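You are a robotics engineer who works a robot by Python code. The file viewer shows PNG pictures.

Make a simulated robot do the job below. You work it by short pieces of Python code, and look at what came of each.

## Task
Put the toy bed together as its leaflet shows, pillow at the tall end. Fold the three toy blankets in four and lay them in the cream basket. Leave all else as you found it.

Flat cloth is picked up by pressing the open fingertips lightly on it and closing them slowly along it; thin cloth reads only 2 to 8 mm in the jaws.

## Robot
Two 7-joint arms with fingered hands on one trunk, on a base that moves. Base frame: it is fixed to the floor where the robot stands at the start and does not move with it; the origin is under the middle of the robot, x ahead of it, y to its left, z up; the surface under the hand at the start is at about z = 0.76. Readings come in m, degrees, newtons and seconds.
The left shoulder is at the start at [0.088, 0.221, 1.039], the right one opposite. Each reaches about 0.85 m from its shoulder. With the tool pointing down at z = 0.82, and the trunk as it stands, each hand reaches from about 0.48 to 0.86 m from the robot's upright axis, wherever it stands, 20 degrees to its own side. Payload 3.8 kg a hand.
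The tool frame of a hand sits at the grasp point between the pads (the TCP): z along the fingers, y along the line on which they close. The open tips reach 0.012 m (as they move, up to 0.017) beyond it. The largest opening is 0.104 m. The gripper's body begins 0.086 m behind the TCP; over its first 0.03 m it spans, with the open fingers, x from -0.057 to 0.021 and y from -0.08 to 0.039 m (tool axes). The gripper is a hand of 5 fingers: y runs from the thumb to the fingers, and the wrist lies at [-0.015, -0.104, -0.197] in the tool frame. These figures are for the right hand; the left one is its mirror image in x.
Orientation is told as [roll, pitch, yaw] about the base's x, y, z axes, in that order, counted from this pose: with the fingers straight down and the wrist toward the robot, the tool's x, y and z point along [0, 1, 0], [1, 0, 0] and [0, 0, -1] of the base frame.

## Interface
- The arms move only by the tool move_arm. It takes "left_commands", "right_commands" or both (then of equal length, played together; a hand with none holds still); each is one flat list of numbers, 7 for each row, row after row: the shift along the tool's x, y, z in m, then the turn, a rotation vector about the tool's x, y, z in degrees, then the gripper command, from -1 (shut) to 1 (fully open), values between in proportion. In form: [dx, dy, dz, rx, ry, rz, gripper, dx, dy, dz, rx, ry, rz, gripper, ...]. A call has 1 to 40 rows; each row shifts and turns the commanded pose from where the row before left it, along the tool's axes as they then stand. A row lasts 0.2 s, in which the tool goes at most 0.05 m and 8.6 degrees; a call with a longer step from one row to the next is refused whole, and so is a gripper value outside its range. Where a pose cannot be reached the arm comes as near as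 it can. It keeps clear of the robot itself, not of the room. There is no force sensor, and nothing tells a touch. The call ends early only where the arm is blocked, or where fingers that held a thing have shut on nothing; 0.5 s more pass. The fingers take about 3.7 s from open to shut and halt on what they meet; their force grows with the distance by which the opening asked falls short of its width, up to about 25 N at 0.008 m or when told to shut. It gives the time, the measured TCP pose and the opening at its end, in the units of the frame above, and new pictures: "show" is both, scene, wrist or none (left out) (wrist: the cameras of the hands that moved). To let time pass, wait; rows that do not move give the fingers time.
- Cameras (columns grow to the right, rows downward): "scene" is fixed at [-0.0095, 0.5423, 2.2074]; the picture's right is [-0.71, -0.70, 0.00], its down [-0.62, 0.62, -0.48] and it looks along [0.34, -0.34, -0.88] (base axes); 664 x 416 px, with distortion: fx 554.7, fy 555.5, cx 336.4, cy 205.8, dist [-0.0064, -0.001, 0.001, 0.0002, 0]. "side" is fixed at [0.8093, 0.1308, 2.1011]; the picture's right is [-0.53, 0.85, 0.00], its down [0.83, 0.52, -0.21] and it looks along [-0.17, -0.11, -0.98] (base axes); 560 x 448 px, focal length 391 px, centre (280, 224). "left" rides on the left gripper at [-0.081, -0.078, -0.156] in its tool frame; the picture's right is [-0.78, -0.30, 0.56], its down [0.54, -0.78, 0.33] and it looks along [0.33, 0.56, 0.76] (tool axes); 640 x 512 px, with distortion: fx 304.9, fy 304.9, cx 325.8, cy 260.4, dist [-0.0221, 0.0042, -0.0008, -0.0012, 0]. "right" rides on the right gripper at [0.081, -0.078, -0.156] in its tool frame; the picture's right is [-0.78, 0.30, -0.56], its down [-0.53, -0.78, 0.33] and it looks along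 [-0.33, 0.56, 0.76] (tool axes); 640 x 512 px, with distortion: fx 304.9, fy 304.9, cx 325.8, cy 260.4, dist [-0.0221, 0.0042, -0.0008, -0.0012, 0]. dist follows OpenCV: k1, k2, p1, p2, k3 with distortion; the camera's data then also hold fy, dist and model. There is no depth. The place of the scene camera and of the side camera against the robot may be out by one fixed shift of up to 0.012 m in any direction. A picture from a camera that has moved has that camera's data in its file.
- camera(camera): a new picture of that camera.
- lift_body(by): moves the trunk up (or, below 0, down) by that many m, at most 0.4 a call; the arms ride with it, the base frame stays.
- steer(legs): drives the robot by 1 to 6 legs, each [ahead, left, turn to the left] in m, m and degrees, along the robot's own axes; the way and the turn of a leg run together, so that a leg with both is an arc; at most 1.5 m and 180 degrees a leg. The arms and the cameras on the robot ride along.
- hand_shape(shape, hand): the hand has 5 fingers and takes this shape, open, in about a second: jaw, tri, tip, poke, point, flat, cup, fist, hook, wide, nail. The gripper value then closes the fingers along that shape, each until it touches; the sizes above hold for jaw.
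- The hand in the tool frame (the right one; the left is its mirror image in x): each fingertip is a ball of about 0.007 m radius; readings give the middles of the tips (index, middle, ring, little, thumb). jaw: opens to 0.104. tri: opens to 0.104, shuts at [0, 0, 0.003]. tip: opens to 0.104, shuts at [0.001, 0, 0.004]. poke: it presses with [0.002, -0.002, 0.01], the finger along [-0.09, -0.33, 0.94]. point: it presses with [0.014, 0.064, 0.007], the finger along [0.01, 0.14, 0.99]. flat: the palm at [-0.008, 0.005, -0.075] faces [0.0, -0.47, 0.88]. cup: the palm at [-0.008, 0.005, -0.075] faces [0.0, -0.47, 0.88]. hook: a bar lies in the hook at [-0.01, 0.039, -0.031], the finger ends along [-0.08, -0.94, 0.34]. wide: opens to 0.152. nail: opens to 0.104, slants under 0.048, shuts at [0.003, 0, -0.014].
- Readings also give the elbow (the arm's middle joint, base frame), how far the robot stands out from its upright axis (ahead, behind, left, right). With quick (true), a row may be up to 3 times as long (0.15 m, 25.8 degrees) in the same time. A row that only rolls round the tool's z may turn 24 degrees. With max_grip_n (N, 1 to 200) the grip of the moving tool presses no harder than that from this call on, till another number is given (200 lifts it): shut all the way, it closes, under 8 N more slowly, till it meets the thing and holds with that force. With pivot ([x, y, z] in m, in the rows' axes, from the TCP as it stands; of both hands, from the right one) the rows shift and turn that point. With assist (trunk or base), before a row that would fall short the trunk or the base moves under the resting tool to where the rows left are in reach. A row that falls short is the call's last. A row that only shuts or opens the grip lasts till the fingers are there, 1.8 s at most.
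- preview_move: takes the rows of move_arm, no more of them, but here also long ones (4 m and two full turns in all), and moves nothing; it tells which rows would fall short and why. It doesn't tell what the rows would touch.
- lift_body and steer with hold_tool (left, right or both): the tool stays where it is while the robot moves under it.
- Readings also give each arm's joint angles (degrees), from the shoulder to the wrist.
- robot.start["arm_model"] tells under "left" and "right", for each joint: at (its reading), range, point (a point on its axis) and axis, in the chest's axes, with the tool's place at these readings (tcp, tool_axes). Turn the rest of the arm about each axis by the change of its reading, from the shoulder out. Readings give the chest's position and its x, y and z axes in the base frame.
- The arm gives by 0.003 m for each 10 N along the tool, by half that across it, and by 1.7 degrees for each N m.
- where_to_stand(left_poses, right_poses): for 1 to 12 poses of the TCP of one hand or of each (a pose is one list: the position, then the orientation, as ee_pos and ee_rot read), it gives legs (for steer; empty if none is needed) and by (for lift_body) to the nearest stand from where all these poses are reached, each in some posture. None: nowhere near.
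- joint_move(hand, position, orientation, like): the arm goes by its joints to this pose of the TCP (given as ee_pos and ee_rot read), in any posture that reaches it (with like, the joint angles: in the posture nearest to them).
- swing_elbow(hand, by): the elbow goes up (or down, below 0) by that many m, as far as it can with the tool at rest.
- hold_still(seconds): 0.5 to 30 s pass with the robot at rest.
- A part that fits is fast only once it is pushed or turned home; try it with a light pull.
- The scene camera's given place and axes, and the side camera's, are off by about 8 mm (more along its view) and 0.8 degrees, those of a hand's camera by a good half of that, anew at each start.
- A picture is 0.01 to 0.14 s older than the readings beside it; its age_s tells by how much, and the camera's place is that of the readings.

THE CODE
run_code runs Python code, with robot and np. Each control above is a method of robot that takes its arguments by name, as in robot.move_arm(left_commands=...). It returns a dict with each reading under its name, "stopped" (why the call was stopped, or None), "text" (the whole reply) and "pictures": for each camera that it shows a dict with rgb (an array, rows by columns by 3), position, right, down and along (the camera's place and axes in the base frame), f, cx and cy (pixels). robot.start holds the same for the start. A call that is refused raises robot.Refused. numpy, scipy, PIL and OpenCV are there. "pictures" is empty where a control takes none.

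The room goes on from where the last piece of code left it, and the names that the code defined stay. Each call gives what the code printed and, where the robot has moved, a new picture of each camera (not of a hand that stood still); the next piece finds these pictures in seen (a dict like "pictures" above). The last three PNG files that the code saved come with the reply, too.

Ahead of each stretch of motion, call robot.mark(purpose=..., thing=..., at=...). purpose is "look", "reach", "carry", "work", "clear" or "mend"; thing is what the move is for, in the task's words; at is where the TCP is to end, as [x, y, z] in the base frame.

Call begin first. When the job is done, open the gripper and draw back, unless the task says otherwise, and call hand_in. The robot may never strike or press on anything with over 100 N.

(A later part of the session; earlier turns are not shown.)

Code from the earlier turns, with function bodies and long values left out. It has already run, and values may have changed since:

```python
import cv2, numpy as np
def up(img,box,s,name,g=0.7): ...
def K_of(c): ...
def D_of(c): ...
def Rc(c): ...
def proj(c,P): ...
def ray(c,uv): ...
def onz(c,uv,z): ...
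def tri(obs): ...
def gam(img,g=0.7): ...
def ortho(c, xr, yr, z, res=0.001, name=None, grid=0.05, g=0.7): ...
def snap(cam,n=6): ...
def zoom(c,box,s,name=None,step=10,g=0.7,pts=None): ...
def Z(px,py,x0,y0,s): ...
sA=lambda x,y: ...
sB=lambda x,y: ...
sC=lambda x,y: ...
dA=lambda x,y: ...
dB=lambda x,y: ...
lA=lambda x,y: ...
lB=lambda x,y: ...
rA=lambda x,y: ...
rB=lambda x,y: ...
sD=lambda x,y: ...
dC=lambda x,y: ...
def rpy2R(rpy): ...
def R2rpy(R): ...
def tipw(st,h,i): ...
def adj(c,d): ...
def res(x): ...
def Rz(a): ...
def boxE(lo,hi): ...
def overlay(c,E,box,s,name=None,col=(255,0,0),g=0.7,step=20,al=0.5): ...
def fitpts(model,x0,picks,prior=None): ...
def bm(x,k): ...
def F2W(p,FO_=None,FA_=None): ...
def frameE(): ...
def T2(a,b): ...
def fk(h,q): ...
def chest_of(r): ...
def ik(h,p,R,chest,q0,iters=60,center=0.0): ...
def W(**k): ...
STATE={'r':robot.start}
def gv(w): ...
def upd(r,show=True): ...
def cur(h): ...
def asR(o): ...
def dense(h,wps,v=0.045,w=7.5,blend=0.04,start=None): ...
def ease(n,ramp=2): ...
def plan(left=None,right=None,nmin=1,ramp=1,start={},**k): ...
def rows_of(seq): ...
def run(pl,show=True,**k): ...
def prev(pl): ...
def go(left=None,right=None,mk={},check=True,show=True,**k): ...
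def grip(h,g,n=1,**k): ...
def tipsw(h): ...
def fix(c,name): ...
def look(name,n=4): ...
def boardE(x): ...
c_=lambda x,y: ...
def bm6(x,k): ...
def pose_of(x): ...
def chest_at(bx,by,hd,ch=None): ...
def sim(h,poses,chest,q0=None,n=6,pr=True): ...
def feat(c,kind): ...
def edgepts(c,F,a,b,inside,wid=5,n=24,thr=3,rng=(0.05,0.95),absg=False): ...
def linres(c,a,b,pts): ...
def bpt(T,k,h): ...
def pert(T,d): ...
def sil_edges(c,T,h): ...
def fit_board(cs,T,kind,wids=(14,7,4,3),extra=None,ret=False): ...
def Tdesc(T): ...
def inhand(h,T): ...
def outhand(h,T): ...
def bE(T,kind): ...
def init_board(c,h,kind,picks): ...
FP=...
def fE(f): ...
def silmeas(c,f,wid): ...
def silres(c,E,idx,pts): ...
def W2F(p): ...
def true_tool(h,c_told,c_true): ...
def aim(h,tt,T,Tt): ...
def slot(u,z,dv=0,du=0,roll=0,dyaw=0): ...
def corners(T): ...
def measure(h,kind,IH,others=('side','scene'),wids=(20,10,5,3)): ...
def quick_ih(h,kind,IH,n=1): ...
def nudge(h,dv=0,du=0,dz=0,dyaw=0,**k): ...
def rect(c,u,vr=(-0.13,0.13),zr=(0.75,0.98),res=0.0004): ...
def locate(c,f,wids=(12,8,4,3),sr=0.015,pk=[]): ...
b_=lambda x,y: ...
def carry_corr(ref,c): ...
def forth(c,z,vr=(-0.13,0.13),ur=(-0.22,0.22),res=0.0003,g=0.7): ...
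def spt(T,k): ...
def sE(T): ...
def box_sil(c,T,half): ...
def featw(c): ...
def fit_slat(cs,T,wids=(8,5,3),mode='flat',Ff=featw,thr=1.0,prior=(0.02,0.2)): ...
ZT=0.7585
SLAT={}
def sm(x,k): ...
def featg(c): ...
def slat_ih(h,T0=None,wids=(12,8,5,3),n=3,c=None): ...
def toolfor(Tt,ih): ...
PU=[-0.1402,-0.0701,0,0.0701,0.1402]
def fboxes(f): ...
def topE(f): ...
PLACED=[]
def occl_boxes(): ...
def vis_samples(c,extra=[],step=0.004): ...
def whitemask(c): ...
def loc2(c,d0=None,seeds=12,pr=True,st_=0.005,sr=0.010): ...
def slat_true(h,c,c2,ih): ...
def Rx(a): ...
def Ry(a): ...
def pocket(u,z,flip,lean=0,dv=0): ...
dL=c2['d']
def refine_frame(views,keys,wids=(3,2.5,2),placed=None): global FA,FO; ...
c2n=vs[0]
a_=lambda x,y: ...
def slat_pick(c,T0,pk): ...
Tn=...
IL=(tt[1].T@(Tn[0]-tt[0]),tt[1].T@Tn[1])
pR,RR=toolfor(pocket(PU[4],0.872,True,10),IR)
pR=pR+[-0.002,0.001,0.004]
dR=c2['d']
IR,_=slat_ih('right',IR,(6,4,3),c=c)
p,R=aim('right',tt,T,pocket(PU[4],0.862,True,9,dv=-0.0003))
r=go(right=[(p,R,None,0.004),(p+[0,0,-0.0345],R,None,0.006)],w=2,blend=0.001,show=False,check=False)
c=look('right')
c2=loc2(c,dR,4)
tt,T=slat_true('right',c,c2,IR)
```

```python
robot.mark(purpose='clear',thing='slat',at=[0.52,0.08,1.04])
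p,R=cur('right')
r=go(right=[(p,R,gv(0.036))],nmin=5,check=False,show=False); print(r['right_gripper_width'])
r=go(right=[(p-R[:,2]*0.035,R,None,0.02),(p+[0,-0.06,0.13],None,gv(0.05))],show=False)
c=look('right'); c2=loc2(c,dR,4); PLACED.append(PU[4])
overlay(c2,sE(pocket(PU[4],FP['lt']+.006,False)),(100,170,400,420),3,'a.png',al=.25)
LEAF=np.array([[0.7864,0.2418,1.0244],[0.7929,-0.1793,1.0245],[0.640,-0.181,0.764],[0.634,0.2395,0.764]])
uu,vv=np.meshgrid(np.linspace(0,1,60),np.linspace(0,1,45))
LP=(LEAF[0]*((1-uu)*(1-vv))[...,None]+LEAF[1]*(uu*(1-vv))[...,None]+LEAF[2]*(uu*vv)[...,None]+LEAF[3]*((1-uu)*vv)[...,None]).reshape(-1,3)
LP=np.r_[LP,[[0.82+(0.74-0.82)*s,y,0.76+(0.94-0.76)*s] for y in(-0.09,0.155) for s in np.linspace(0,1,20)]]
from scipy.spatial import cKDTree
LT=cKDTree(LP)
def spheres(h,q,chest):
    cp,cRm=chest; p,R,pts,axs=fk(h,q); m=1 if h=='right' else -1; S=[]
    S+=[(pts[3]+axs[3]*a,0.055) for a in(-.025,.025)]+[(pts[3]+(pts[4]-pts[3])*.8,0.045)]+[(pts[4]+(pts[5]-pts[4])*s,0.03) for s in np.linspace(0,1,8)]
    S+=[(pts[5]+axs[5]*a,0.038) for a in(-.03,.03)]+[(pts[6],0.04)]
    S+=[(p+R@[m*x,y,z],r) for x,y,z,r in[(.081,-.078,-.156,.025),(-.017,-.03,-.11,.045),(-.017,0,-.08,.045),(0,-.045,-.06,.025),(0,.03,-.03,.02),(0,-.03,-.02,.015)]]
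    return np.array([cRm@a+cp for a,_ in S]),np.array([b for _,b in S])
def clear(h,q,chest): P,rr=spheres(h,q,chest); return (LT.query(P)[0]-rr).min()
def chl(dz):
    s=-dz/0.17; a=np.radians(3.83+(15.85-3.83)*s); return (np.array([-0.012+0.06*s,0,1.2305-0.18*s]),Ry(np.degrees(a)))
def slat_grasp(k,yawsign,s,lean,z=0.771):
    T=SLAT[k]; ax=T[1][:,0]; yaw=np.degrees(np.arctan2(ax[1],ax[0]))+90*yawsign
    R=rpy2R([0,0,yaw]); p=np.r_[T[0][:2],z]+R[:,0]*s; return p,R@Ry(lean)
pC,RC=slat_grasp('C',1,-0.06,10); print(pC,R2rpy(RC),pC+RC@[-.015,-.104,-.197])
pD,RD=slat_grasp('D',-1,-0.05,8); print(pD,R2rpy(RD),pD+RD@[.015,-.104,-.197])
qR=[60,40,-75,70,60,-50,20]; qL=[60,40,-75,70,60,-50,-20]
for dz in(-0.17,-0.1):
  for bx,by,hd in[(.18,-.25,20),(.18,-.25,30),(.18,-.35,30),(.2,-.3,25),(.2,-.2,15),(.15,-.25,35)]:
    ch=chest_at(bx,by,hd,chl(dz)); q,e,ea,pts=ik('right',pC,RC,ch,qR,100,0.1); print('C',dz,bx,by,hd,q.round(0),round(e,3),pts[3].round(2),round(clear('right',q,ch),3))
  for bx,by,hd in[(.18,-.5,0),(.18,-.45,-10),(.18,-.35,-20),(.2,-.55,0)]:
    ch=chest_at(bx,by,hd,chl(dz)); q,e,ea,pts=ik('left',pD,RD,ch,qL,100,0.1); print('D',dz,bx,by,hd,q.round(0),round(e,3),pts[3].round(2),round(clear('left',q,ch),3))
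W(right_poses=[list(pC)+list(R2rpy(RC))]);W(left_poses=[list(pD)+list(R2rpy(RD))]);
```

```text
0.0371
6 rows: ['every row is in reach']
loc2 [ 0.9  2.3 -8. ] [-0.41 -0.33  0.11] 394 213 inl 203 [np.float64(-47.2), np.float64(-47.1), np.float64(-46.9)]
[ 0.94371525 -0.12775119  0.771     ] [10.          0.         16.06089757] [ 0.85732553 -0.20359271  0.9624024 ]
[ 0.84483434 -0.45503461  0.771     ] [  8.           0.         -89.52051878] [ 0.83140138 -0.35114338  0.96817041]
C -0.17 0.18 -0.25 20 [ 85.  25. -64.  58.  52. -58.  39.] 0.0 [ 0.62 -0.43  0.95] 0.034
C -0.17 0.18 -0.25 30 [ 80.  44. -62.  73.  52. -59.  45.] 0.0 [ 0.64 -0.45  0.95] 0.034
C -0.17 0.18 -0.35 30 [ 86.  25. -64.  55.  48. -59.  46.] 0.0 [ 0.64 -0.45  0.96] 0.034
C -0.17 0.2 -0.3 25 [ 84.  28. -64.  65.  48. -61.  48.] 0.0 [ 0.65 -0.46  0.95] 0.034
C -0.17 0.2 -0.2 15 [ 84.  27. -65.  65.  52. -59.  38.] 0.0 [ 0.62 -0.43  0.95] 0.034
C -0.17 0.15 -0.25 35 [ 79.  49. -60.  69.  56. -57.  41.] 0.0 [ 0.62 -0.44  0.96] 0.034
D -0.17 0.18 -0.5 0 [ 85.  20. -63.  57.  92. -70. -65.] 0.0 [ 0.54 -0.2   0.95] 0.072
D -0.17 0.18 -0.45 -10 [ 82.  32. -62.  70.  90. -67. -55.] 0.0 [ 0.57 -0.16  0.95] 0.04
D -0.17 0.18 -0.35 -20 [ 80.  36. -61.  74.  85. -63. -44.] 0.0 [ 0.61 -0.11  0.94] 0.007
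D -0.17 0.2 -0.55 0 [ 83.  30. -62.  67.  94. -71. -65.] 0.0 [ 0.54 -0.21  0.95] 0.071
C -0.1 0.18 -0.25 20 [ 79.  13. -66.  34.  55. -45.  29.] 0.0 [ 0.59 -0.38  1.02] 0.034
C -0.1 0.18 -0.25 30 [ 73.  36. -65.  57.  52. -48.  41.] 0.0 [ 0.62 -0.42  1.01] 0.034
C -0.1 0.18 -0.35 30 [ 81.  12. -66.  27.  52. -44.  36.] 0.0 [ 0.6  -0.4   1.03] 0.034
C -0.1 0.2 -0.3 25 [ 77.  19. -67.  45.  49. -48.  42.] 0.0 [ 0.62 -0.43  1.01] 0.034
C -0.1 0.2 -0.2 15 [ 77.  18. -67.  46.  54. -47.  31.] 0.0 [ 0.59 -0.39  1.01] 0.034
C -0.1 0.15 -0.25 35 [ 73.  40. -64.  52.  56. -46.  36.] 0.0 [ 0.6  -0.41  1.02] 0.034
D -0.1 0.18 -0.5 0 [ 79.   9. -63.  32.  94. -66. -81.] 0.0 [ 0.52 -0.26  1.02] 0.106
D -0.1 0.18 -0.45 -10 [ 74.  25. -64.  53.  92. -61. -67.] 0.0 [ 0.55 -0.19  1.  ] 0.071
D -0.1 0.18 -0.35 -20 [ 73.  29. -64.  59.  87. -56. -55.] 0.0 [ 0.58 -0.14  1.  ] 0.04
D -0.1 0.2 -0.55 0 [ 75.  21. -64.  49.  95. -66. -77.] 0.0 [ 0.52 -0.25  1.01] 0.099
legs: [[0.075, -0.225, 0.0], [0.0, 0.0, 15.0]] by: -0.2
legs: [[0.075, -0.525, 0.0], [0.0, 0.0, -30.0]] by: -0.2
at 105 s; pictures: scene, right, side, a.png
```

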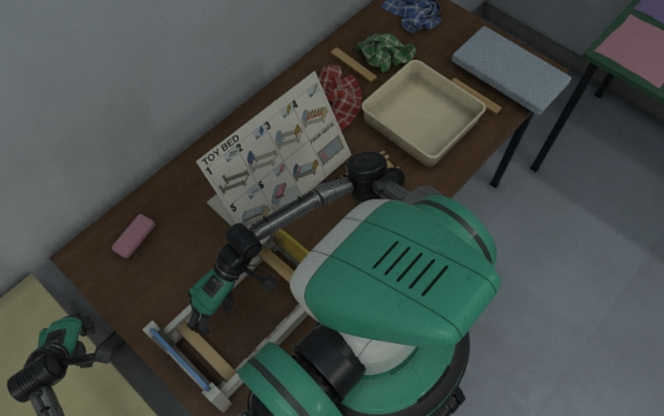

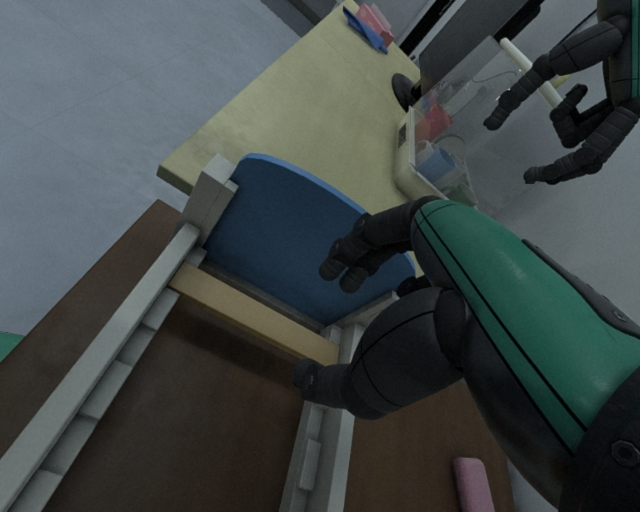

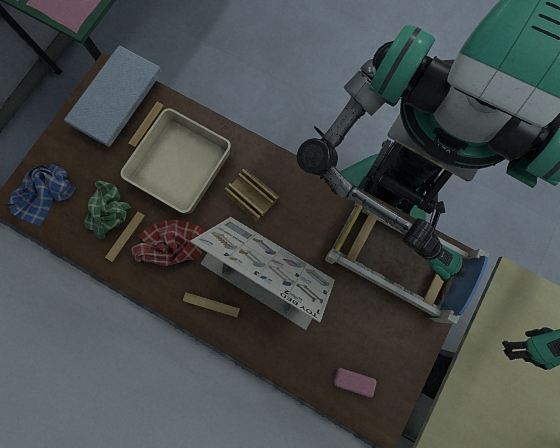

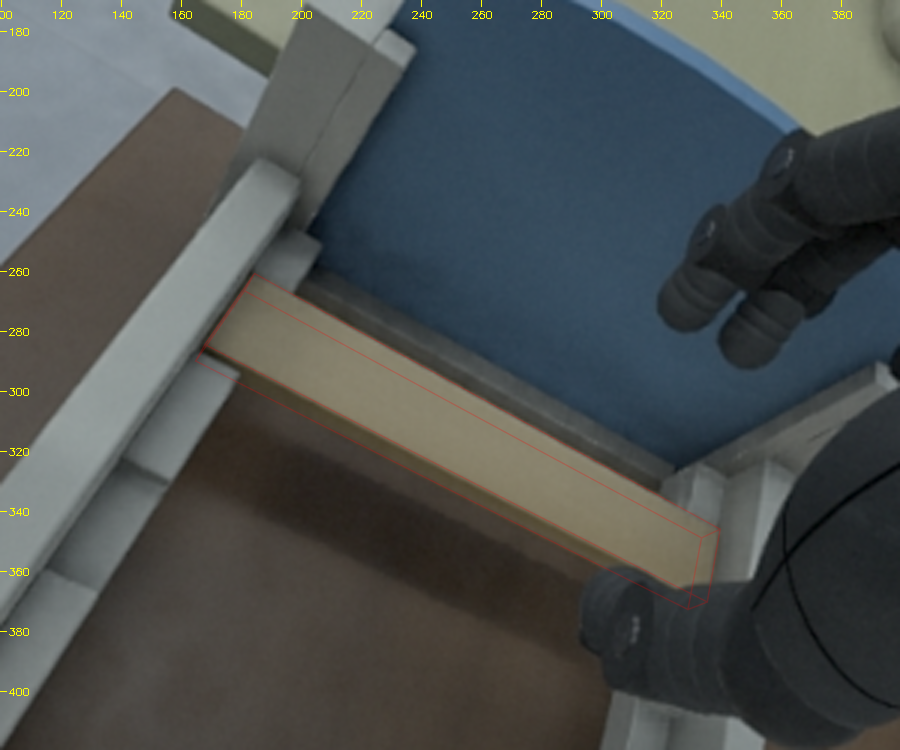

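```python
def drive(x,y,hd,**k):
    bx,by,bh=STATE['r']['robot x, y, heading']; d=Rz(-bh)@[x-bx,y-by,0]; a=hd-bh
    # a leg with a turn is an arc: aim its chord at the goal
    if abs(a)>0.5:
        t=np.radians(a); d=Rz(-a/2)@d*(t/2)/np.sin(t/2)
    return upd(robot.steer(legs=[[float(d[0]),float(d[1]),float(a)]],**k))
robot.mark(purpose='reach',thing='slat between the blankets',at=[0.845,-0.455,0.772])
r=go(left=[([0.60,0.42,1.08],[0,0,-75],gv(0.05))],right=[([0.50,0.25,1.04],[0,0,70],None),([0.56,-0.06,1.08],[0,0,30],gv(0.05))],show=False)
r=drive(0.19,-0.47,-3)
r=upd(robot.lift_body(by=-0.12)); print(r['chest axes'])
```

```text
14 rows: ['every row is in reach']
t 113.8 stopped: stopped in leg 1: the robot was blocked (the scanner: something stands in the base's way); the commanded pose is now the measured one base [0.1454, 0.167, -0.6] chest [0.1325, 0.1644, 1.2306]
  left [0.6116, 0.3111, 1.0799] [-0.1, 0.0, -75.3] w 0.0472 q [81.3, 58.1, -66.9, 103.8, 105.6, -71.9, -31.8] elb [0.3511, 0.618, 1.2009]
  right [0.57, -0.1677, 1.082] [0.1, 0.1, 29.8] w 0.0497 q [67.0, 93.5, -55.1, 119.3, 98.0, -59.6, -4.2] elb [0.1821, -0.35, 1.24]
   ["stopped in leg 1: the robot was blocked (the scanner: something stands in the base's way); the commanded pose is now the measured one"]
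t 117.4 stopped: the arm was blocked; the commanded pose is now the measured one base [0.1455, 0.167, -0.6] chest [0.147, 0.1642, 1.1692]
  left [0.6136, 0.3112, 1.0046] [-1.3, 0.4, -75.3] w 0.0472 q [70.9, 55.8, -52.0, 106.0, 99.5, -77.7, -29.5] elb [0.3639, 0.6121, 1.1]
  right [0.5718, -0.1681, 1.007] [0.8, 1.3, 29.7] w 0.0497 q [56.1, 96.8, -44.0, 121.1, 100.0, -56.8, -4.5] elb [0.1879, -0.349, 1.1901]
   ['stopped: the arm was blocked; the commanded pose is now the measured one']
[[0.9927, -0.0066, -0.1202], [0.0066, 1.0, 0.0002], [0.1202, -0.001, 0.9927]]
at 117 s; pictures: scene, right, left, side
```

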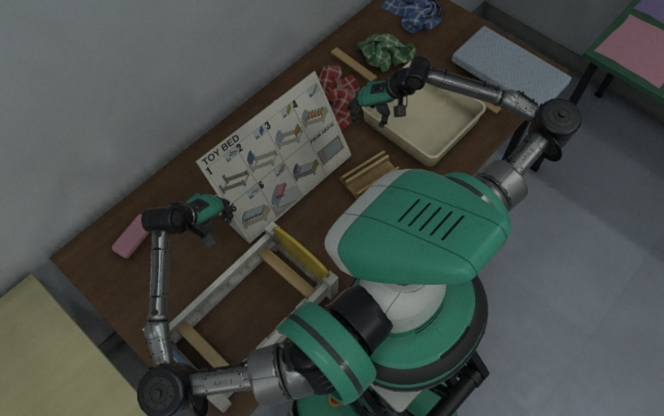

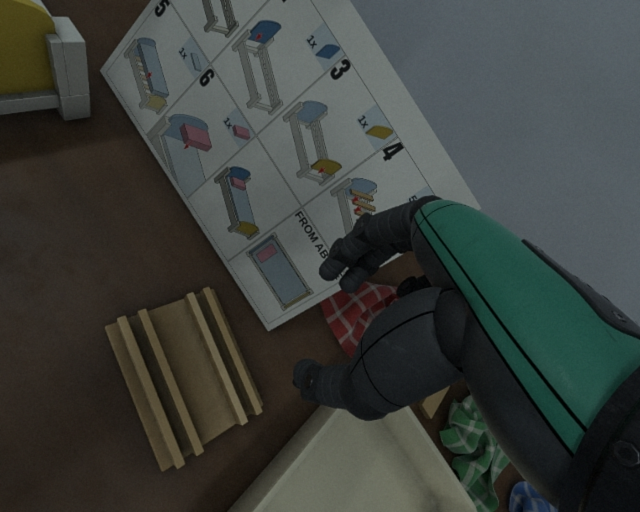

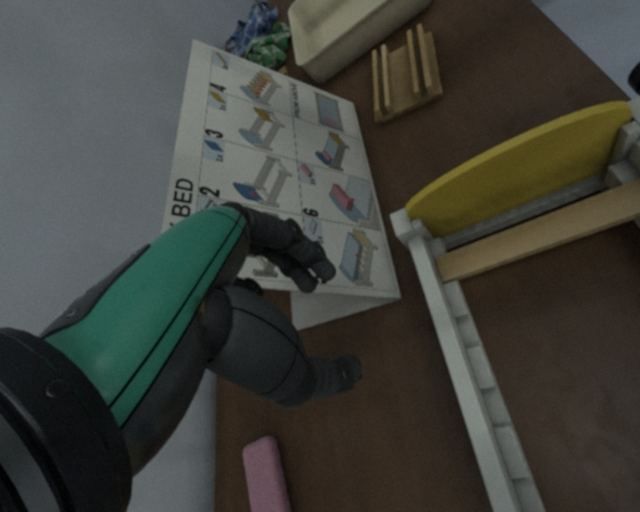

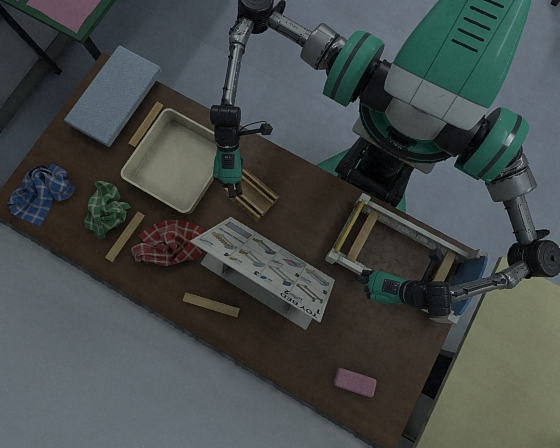

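```python
cD=look('side',6); cS=look('scene',4); cL=look('left'); cR=look('right')
zoom(cD,(300,110,460,280),7,'a.png',g=0.5)
c2=loc2(cD,seeds=3,st_=0.003,sr=0.002)
print(STATE['r']['stands out'],STATE['r']['trunk travel left (down, up)'])
print([onz(cD,p,ZT).round(3) for p in [(330,172),(420,216)]])
```

```text
loc2 [-0.1  0.1  1.3] [0.01 0.01 0.03] 739 376 inl 316 [np.float64(-74.2), np.float64(-74.2), np.float64(-74.2)]
[0.54, 0.39, 0.53, 0.58] [-0.241, 0.215]
[array([0.311, 0.029, 0.758]), array([0.281, 0.381, 0.758])]
at 117 s; pictures: a.png
```

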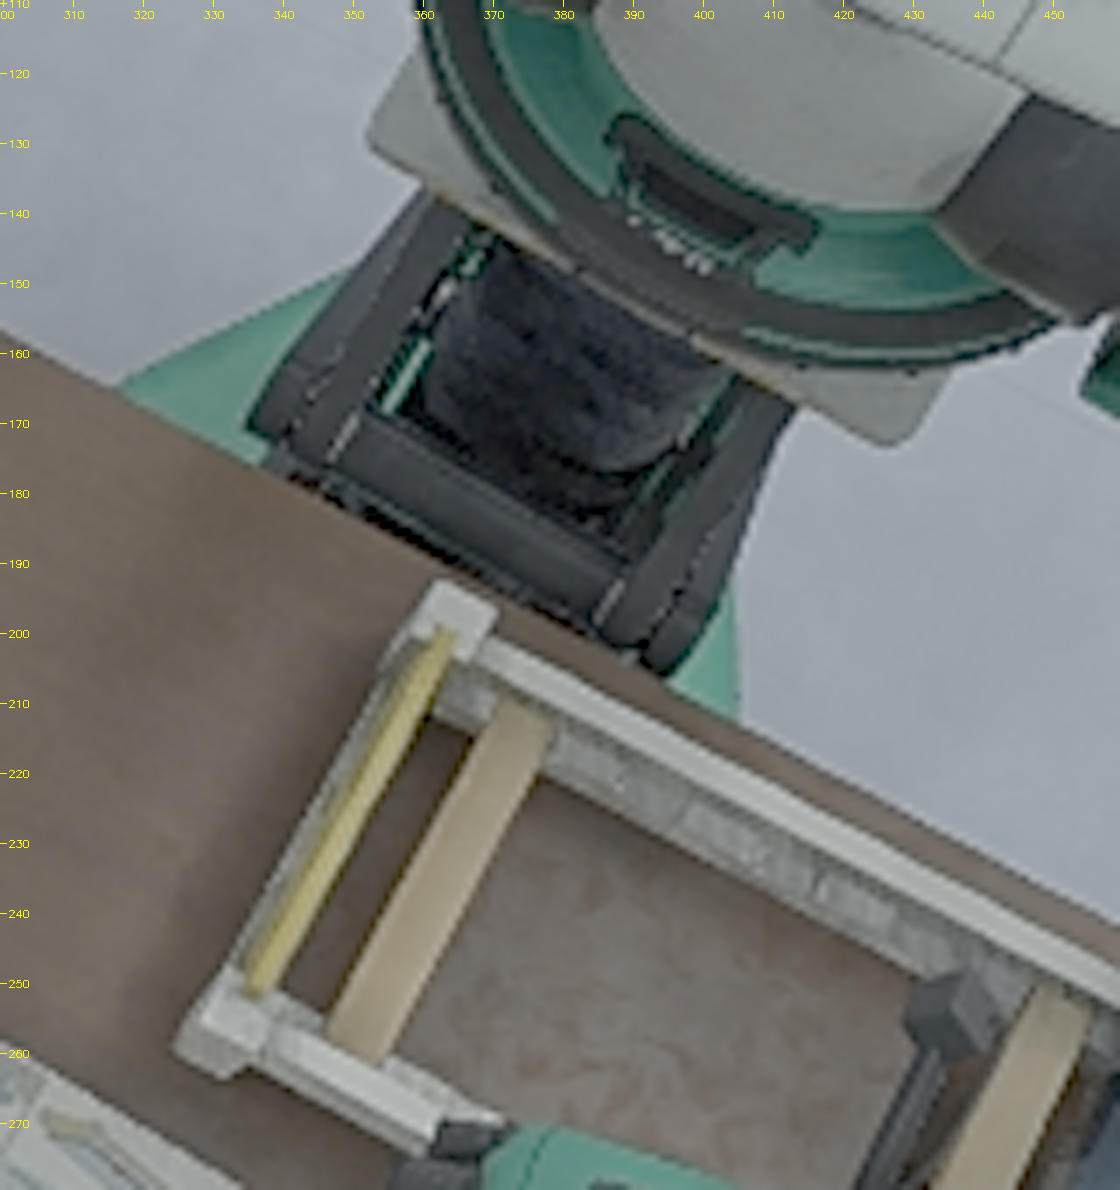

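```python
def ok(r):
    if r['stopped']: raise RuntimeError('stopped: '+r['stopped'])
    return r
robot.mark(purpose='mend',thing='clear of the table edge',at=[0.55,0.3,1.0])
r=ok(upd(robot.steer(legs=[[-0.07,-0.04,0]]),False))
robot.mark(purpose='reach',thing='slat between the blankets',at=[0.845,-0.455,0.772])
r=ok(drive(0.09,-0.47,-0.6))
r=ok(upd(robot.lift_body(by=-0.11,hold_tool='both'))); print(r['chest axes'],r['trunk travel left (down, up)'])
W(left_poses=[list(pD)+list(R2rpy(RD))]);
for bx,by,hd in[(.16,-.47,-8),(.17,-.5,-5),(.15,-.47,-12)]:
    ch=chest_at(bx,by,hd); q,e,ea,pts=ik('left',pD,RD,ch,qL,100,0.1); print('D',bx,by,hd,q.round(0),round(e,3),pts[3].round(2),round(clear('left',q,ch),3))
```

```text
t 123.4 stopped: None base [0.0895, -0.4743, -0.8] chest [0.0937, -0.4762, 1.1691]
  left [0.5622, -0.3306, 0.9981] [-2.1, 0.4, -75.2] w 0.0472 q [70.4, 55.5, -52.2, 105.3, 99.4, -77.5, -29.7] elb [0.3111, -0.029, 1.098]
  right [0.5188, -0.8096, 1.0018] [1.0, 2.1, 29.6] w 0.0497 q [55.8, 95.8, -43.9, 120.5, 99.3, -57.6, -4.3] elb [0.1349, -0.99, 1.1859]
t 125.8 stopped: None base [0.0894, -0.4741, -0.7] chest [0.1365, -0.4758, 1.0506]
  left [0.562, -0.3296, 0.9989] [-2.0, 0.4, -75.3] w 0.0472 q [89.5, 53.9, -43.0, 108.4, 106.7, -91.2, -18.1] elb [0.366, -0.0329, 1.0081]
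  right [0.5186, -0.8087, 1.0034] [0.9, 2.0, 29.6] w 0.0497 q [68.4, 99.2, -25.7, 120.3, 111.6, -75.3, -1.8] elb [0.159, -0.9868, 1.082]
[[0.9623, -0.0092, -0.2718], [0.0096, 1.0, 0.0001], [0.2718, -0.0027, 0.9623]] [-0.131, 0.325]
legs: [[0.075, 0.0, 0.0], [0.0, 0.0, -30.0]] by: 0.0
D 0.16 -0.47 -8 [ 84.  27. -62.  59.  92. -69. -62.] 0.0 [ 0.54 -0.19  0.95] 0.062
D 0.17 -0.5 -5 [ 84.  27. -62.  60.  93. -70. -64.] 0.0 [ 0.54 -0.2   0.95] 0.068
D 0.15 -0.47 -12 [ 83.  33. -61.  62.  93. -68. -62.] 0.0 [ 0.55 -0.19  0.95] 0.061
at 126 s; pictures: scene, right, left, side
```

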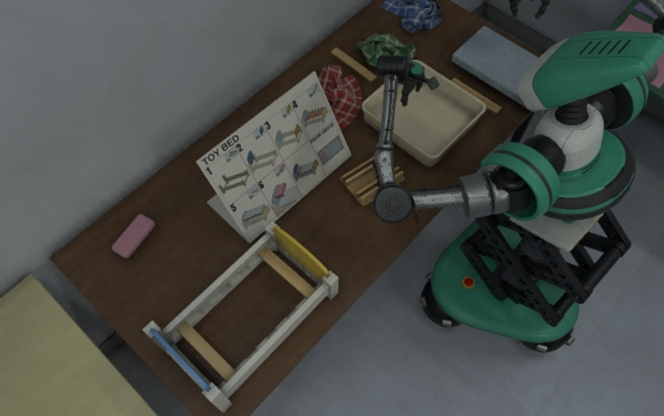

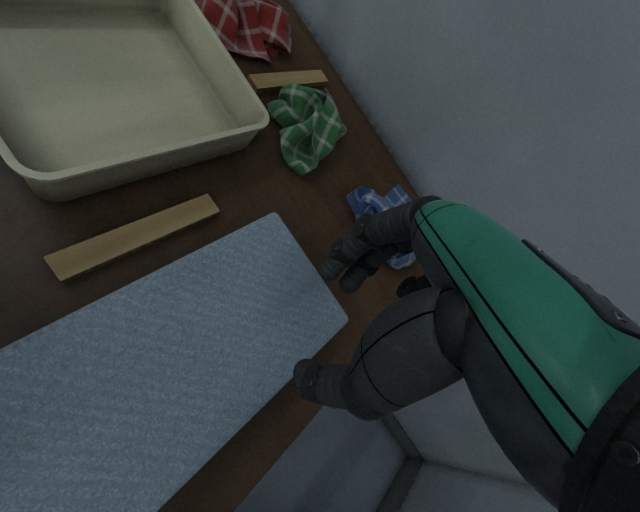

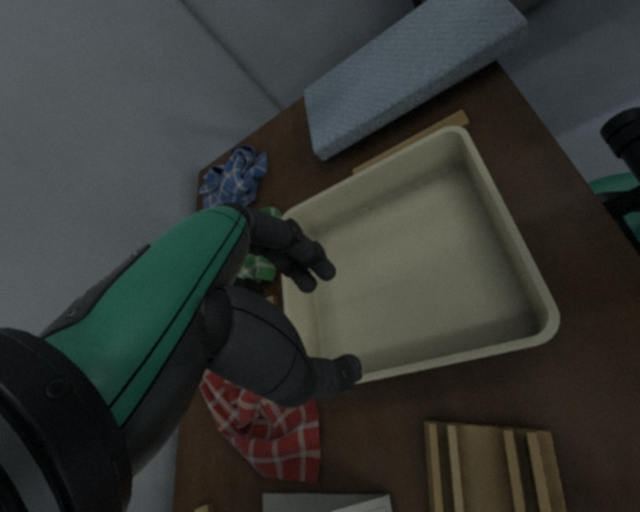

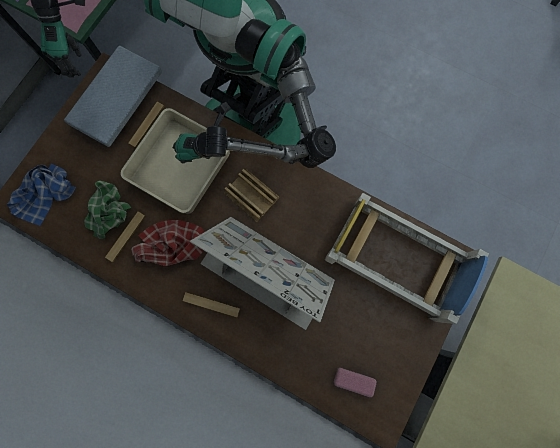

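```python
MV1={'left':look('left'),'right':look('right'),'side':look('side',6),'scene':look('scene',6)}
T,info=fit_slat([MV1['side']],SLAT['D']); print(Tdesc(T),info); SLAT['D']=T
T,info=fit_slat([MV1['side']],SLAT['C']); print(Tdesc(T),info); SLAT['C']=T
r=ok(drive(0.165,-0.48,-6))
pD,RD=slat_grasp('D',-1,-0.05,7,0.772)
r=go(left=[(pD+[-0.03,0.01,0.13],RD,gv(0.046)),(pD+[0,0,0.025],RD,None,0.03)])
cL=look('left'); T,info=fit_slat([cL],(SLAT['D'][0]+[0,0,.003],SLAT['D'][1]),(14,8,5,3),Ff=featg,thr=0.5); print(Tdesc(T),info)
overlay(cL,sE(T),(160,160,560,460),3,'a.png',al=.3)
```

```text
(array([ 0.8942, -0.4539,  0.7645]), array([0. , 0. , 0.6])) [(30, 30), (30, 30), (10, 10), (10, 10), (3, 3), (3, 3)]
(array([ 0.927 , -0.0697,  0.7645]), array([  0.,   0., -74.])) [(30, 30), (30, 30), (10, 10), (10, 10), (3, 3), (3, 3)]
t 127.5 stopped: None base [0.1634, -0.4815, -5.5] chest [0.2124, -0.4867, 1.0505]
  left [0.6494, -0.3803, 0.9973] [-2.2, 0.5, -80.6] w 0.0472 q [89.5, 53.9, -43.0, 108.4, 106.6, -91.2, -18.1] elb [0.4809, -0.0672, 1.0079]
  right [0.5614, -0.8537, 1.0013] [1.0, 2.2, 24.3] w 0.0497 q [68.4, 99.4, -25.9, 120.4, 111.7, -75.0, -2.0] elb [0.1859, -0.9981, 1.082]
10 rows: ['every row is in reach']
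t 129.9 stopped: None base [0.1631, -0.4814, -5.5] chest [0.2113, -0.4866, 1.0498]
  left [0.8437, -0.4544, 0.798] [7.0, -0.2, -89.2] w 0.0454 q [84.0, 24.4, -55.1, 59.4, 87.8, -74.8, -60.9] elb [0.5431, -0.1991, 0.9519]
  right [0.5604, -0.8535, 1.0021] [0.9, 2.1, 24.3] w 0.0497 q [68.4, 99.4, -25.8, 120.4, 111.8, -75.1, -2.0] elb [0.1859, -0.9981, 1.082]
   ["left joints allow a turn about the tool's z of: [30.0, -180.0]"]
(array([ 0.8989, -0.4537,  0.7675]), array([0. , 0. , 0.8])) [(15, 14), (13, 9), (10, 6), (10, 9), (3, 2), (3, 2)]
at 130 s; pictures: scene, right, left, side, a.png
```

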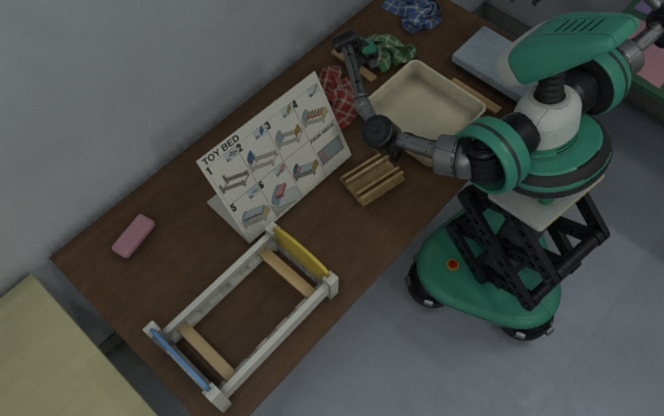

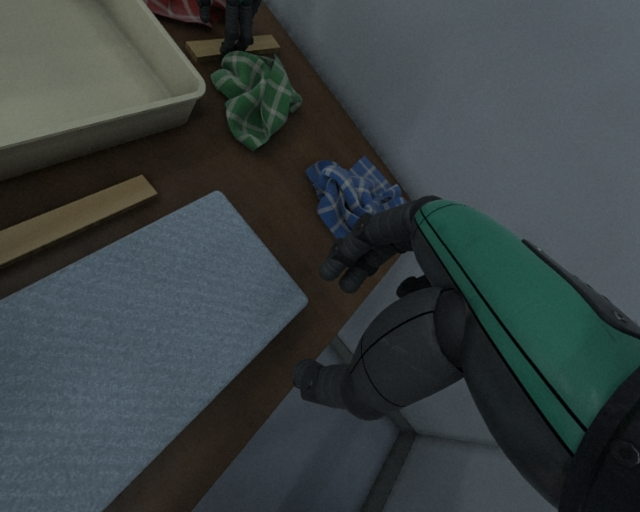

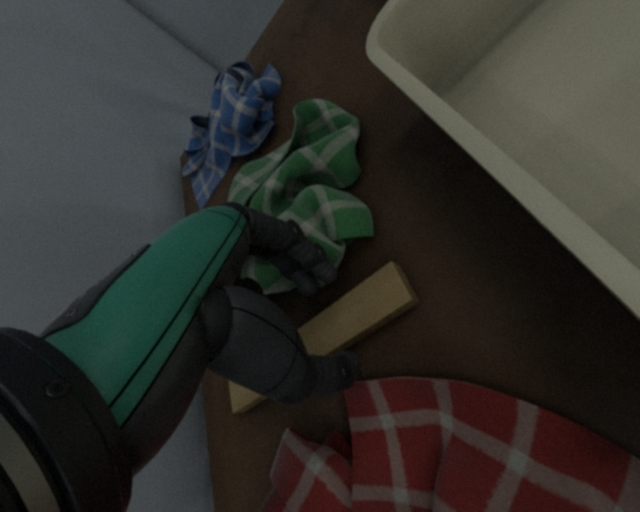

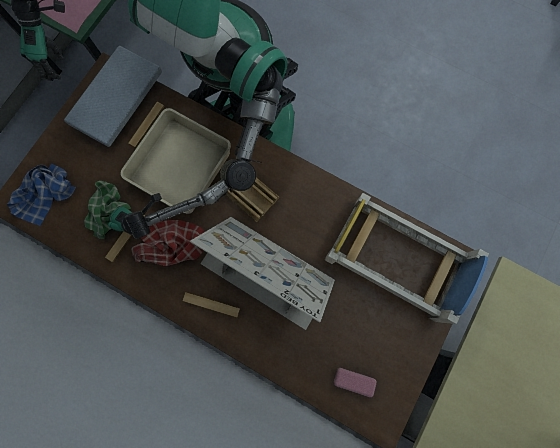

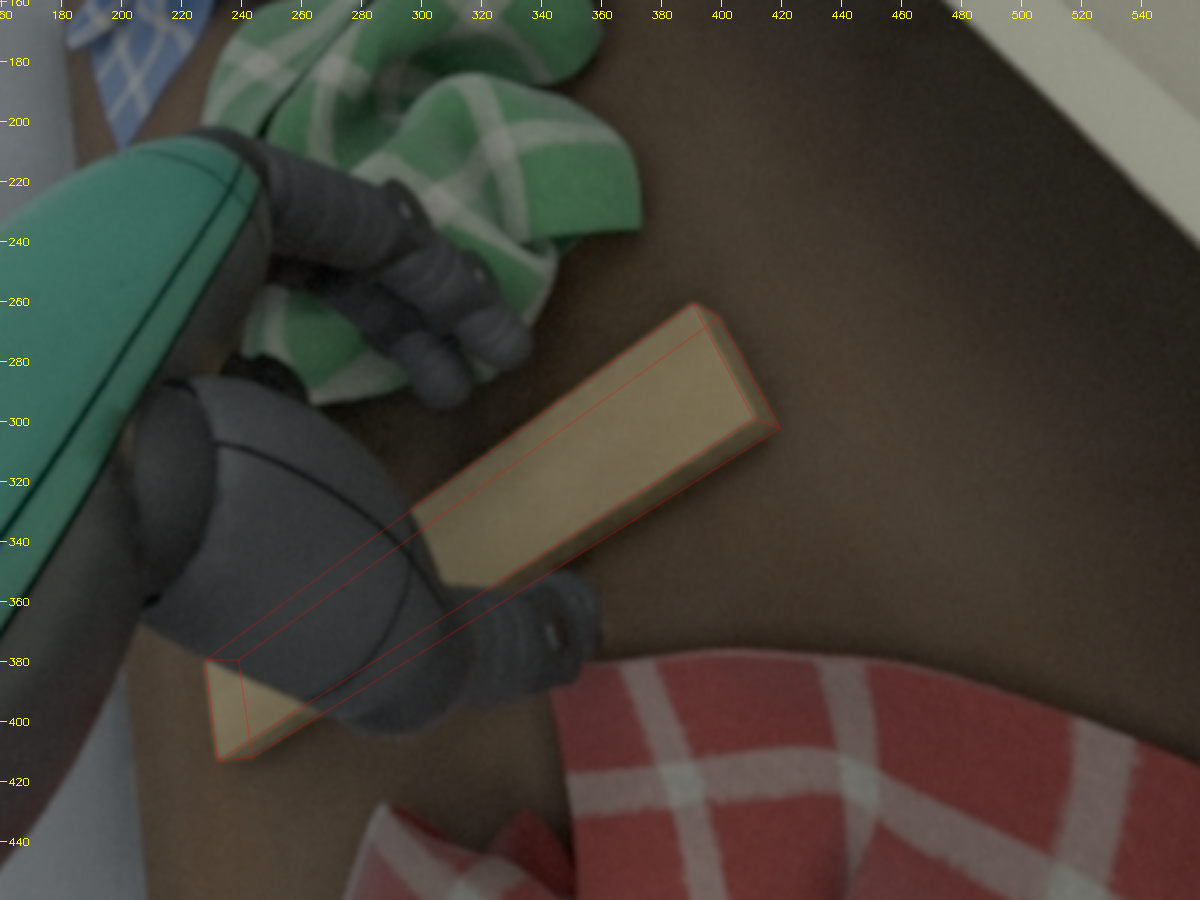

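```python
MV2={'left':cL,'right':look('right')}
pg=np.array([0.853,-0.4555,0.7735]); 
r=go(left=[(pg+[0,0,0.012],RD,gv(0.042),0.01),(pg,RD,None,0.008)],show=False); print(r['left_ee_pos'])
r=grip('left',-1,1,max_grip_n=11); print(r['left_fingertips'])
robot.mark(purpose='carry',thing='slat',at=[0.47,0.31,0.83])
r=go(left=[(pg+[0,0,0.05],RD,None,0.015)],start={'left':(pg,RD)})
IL=(np.array([0.046,-0.005,0.008]),Ry(-7).T@np.diag([1.,-1,-1])); IL=inhand('left',(T[0]+[0,0,0.05],T[1]))
IL,cL=slat_ih('left',IL,(16,10,5,3)); overlay(cL,sE(outhand('left',IL)),(160,160,560,460),3,'a.png',al=.3)
```

```text
5 rows: ['every row is in reach']
[0.8524, -0.4558, 0.7744]
t 133.2 stopped: None base [0.1631, -0.4814, -5.5] chest [0.2109, -0.4866, 1.0498]
  left [0.8523, -0.4561, 0.7751] [7.0, -0.4, -89.7] w 0.0248 q [83.4, 21.7, -55.0, 53.6, 87.7, -73.5, -65.4] elb [0.5451, -0.212, 0.9479]
  right [0.56, -0.8535, 1.0022] [0.9, 2.1, 24.3] w 0.0497 q [68.4, 99.4, -25.8, 120.4, 111.8, -75.1, -2.0] elb [0.1859, -0.9981, 1.082]
   ["left joints allow a turn about the tool's z of: [20.0, -180.0]"]
[[-0.0089, 0.0199, 0.004], [0.0083, 0.021, 0.0035], [0.0258, -0.0065, -0.0604], [0.0369, -0.0084, -0.067], [0.0006, -0.0204, 0.0031]]
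5 rows: ['every row is in reach']
t 134.6 stopped: None base [0.1631, -0.4814, -5.5] chest [0.2111, -0.4865, 1.0503]
  left [0.8528, -0.4552, 0.8233] [6.9, -0.1, -89.7] w 0.0245 q [87.9, 22.6, -55.6, 55.2, 89.2, -77.0, -62.1] elb [0.5501, -0.209, 0.97]
  right [0.5604, -0.8535, 1.0021] [0.9, 2.1, 24.3] w 0.0497 q [68.4, 99.4, -25.9, 120.4, 111.7, -75.0, -2.0] elb [0.1859, -0.9981, 1.082]
   ["left joints allow a turn about the tool's z of: [20.0, -180.0]"]
left [49.7  3.9 28.9] [ 1.6 -1.2 -4.7] [(12, 10), (18, 8), (10, 4), (10, 8), (3, 3), (3, 1)]
at 135 s; pictures: scene, left, side, a.png
```

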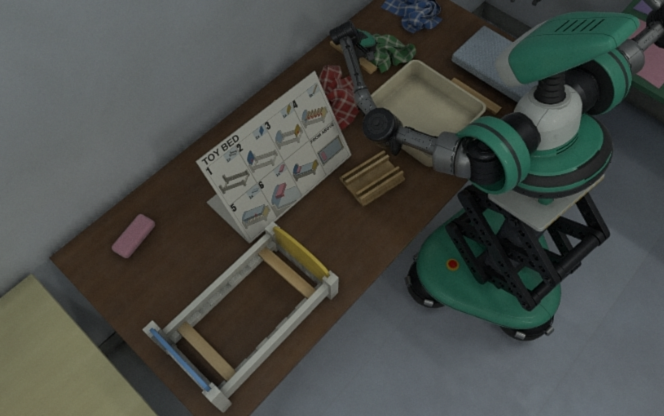

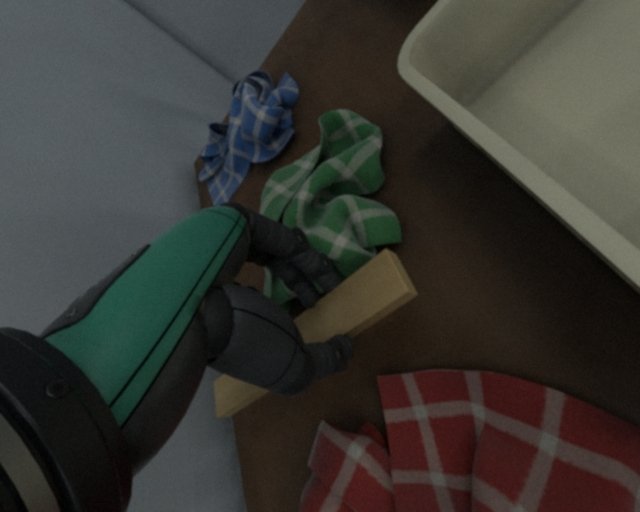

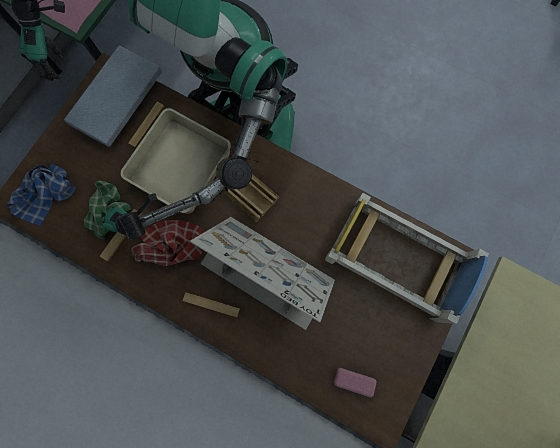

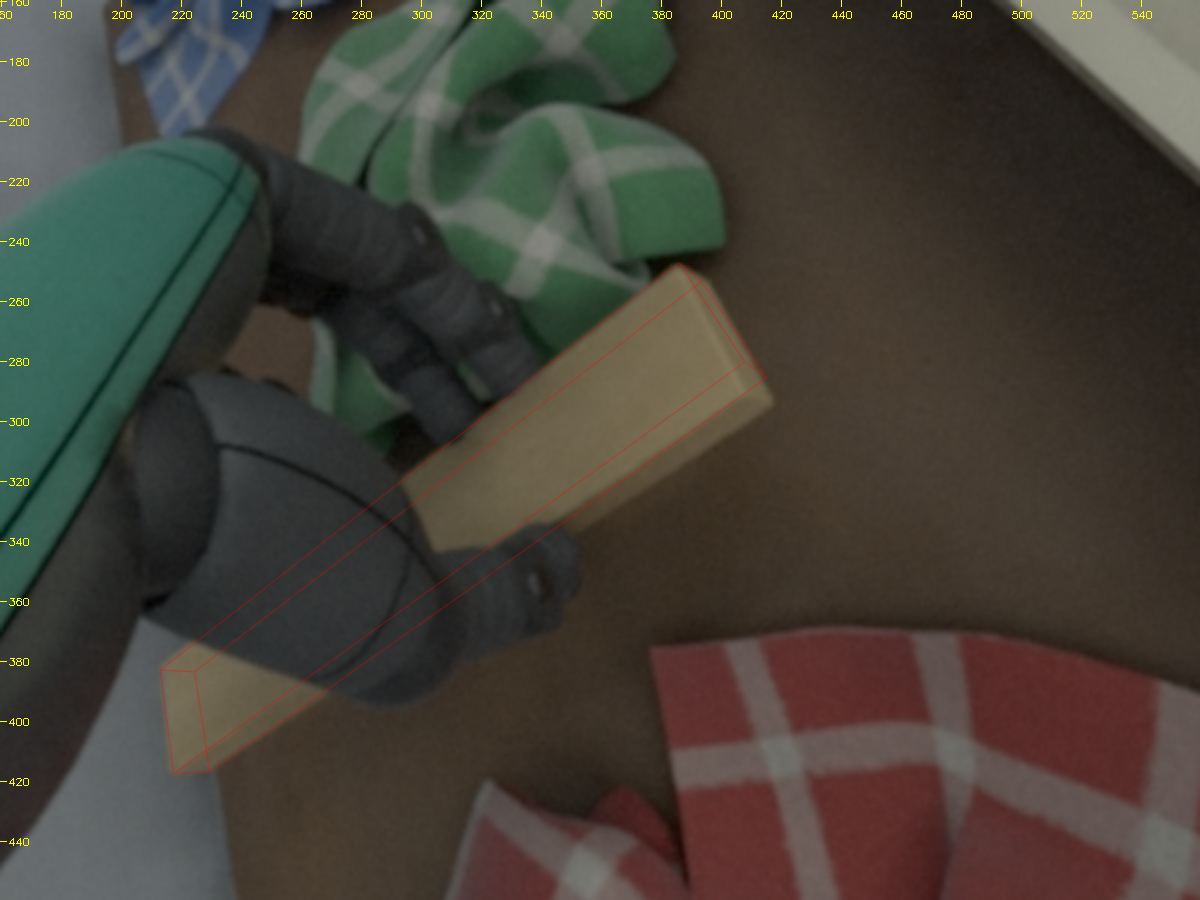

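```python
a_=lambda x,y:Z(x,y,160,160,3)
Tn,e=slat_pick(cL,(np.array([0.8989,-0.4537,0.816]),Rz(-4)),[((-1,-1,1),a_(682,262)),((-1,1,1),a_(750,388)),((-1,-1,-1),a_(706,278)),((-1,1,-1),a_(776,403)),((1,-1,1),a_(158,668)),((1,1,1),a_(174,774)),((1,1,-1),a_(210,770))]); print(Tdesc(Tn),e)
IL=inhand('left',Tn); print(IL[0])
r=ok(go(left=[([0.80,-0.44,0.93],None,None),([0.58,-0.28,1.03],[0,0,-88],None)],right=[([0.60,-0.72,0.98],[0,0,0],gv(0.046))],v=0.04,show=False))
robot.mark(purpose='reach',thing='slat behind the leaflet',at=[0.944,-0.128,0.772])
r=ok(drive(0.18,-0.28,22))
pC,RC=slat_grasp('C',1,-0.055,10,0.773)
def simclear(h,wps,**k):
    pl=plan(**{h:wps},**k); ch=chest_of(STATE['r']); q=np.array(STATE['r'][h+'_joint angles']); out=[]
    for p,R,g in pl[h]:
        q,e,ea,pts=ik(h,p,R,ch,q,25,0.05); out.append((round(float(clear(h,q,ch)),3),round(float(e),3)))
    print(out,q.round(0),pts[3].round(2)); prev(pl)
wpC=[([0.84,-0.40,0.90],RC,None),([0.935,-0.27,0.835],RC,None),(pC+[0,0,0.03],RC,None,0.03)]
simclear('right',wpC)
```

```text
(array([ 0.8993, -0.4507,  0.8138]), array([-1.5,  0.2,  0.8])) [-1.2  0.4 -0.2  0.3  0.7  0.4  0.7 -1.   0.1 -0.6 -0.7  0.4  0.4 -0.2]
[ 0.04509882 -0.00425714  0.0149846 ]
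12 rows: ['every row is in reach']
t 139.9 stopped: None base [0.1775, -0.2836, 21.6] chest [0.2267, -0.2627, 1.0494]
  left [0.4575, 0.0886, 1.03] [0.4, 0.3, -60.4] w 0.0245 q [83.6, 74.7, -30.4, 115.9, 125.2, -96.0, -31.4] elb [0.1651, 0.2499, 1.028]
  right [0.6789, -0.2897, 0.9799] [0.1, 0.0, 27.5] w 0.0454 q [80.6, 59.9, -33.8, 133.0, 70.8, -103.1, 51.6] elb [0.579, -0.6231, 0.9918]
[(0.098, 0.0), (0.099, 0.0), (0.114, 0.0), (0.141, 0.0), (0.169, 0.0), (0.168, 0.0), (0.149, 0.0), (0.113, 0.0), (0.082, 0.0), (0.059, 0.0), (0.046, 0.0), (0.04, 0.0), (0.043, 0.0), (0.026, 0.0), (0.016, 0.0), (0.016, 0.0)] [ 86.  22. -59.  57.  47. -63.  40.] [ 0.63 -0.43  0.96]
15 rows: ['every row is in reach']
at 140 s; pictures: scene, right, left, side
```

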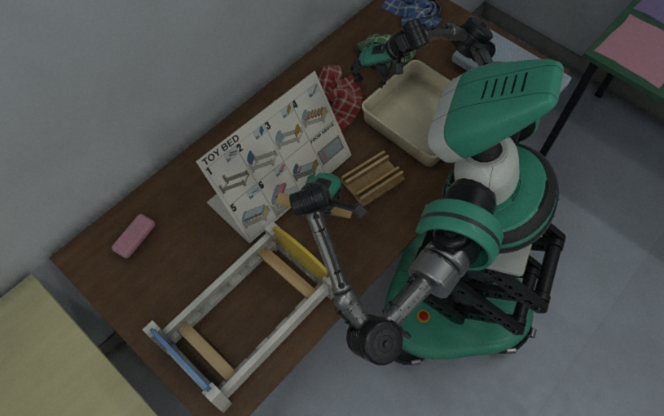

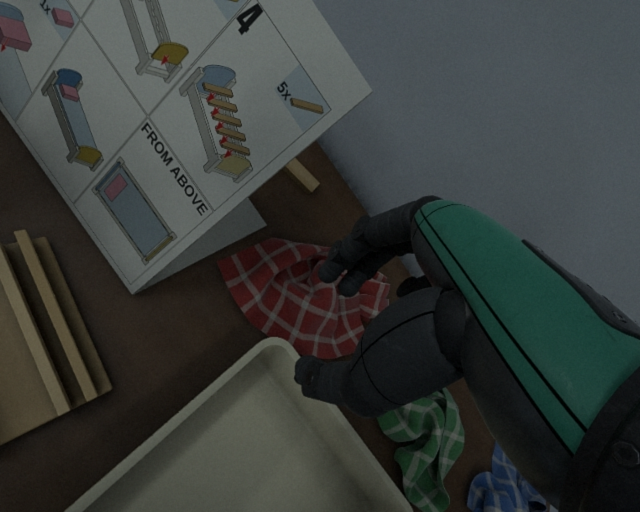

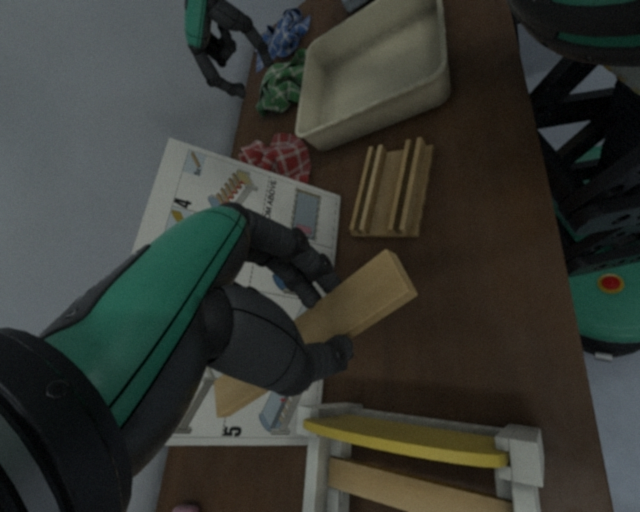

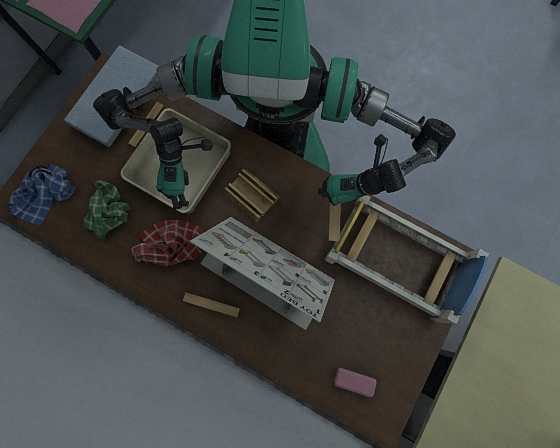

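```python
pC,RC=slat_grasp('C',1,-0.063,14,0.773)
wpC=[([0.84,-0.40,0.89],RC,None),([0.945,-0.26,0.825],RC,None),(pC+[0.003,-0.01,0.022],RC,None,0.025)]
simclear('right',wpC)
r=ok(go(right=wpC,check=False))
cR=look('right'); T,info=fit_slat([cR],(SLAT['C'][0]+[0,0,.003],SLAT['C'][1]),(14,8,5,3),Ff=featg,thr=0.5); print(Tdesc(T),info)
overlay(cR,sE(T),(40,120,440,420),3,'a.png',al=.3)
cD=look('side'); zoom(cD,(150,190,270,320),7,'b.png')
```

```text
[(0.098, 0.0), (0.099, 0.0), (0.115, 0.0), (0.143, 0.0), (0.173, 0.0), (0.175, 0.0), (0.158, 0.0), (0.122, 0.0), (0.092, 0.0), (0.072, 0.0), (0.062, 0.0), (0.056, 0.0), (0.055, 0.0), (0.051, 0.0), (0.039, 0.0), (0.035, 0.0)] [ 84.  25. -57.  59.  51. -60.  38.] [ 0.62 -0.45  0.95]
15 rows: ['every row is in reach']
t 143.5 stopped: None base [0.1775, -0.2837, 21.6] chest [0.2267, -0.2624, 1.0492]
  left [0.4574, 0.0889, 1.03] [0.4, 0.3, -60.4] w 0.0245 q [83.6, 74.7, -30.4, 115.9, 125.2, -96.1, -31.4] elb [0.1651, 0.2499, 1.028]
  right [0.9463, -0.1399, 0.7947] [14.0, -0.1, 15.9] w 0.0454 q [79.5, 22.5, -47.4, 59.5, 44.1, -63.4, 35.3] elb [0.6169, -0.443, 0.9331]
   ["right joints allow a turn about the tool's z of: [50.0, -50.0]"]
(array([ 0.9247, -0.0685,  0.7675]), array([  0. ,   0. , -74.4])) [(25, 20), (30, 30), (10, 10), (10, 1), (3, 2), (0, 0)]
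at 143 s; pictures: scene, right, side, a.png, b.png
```

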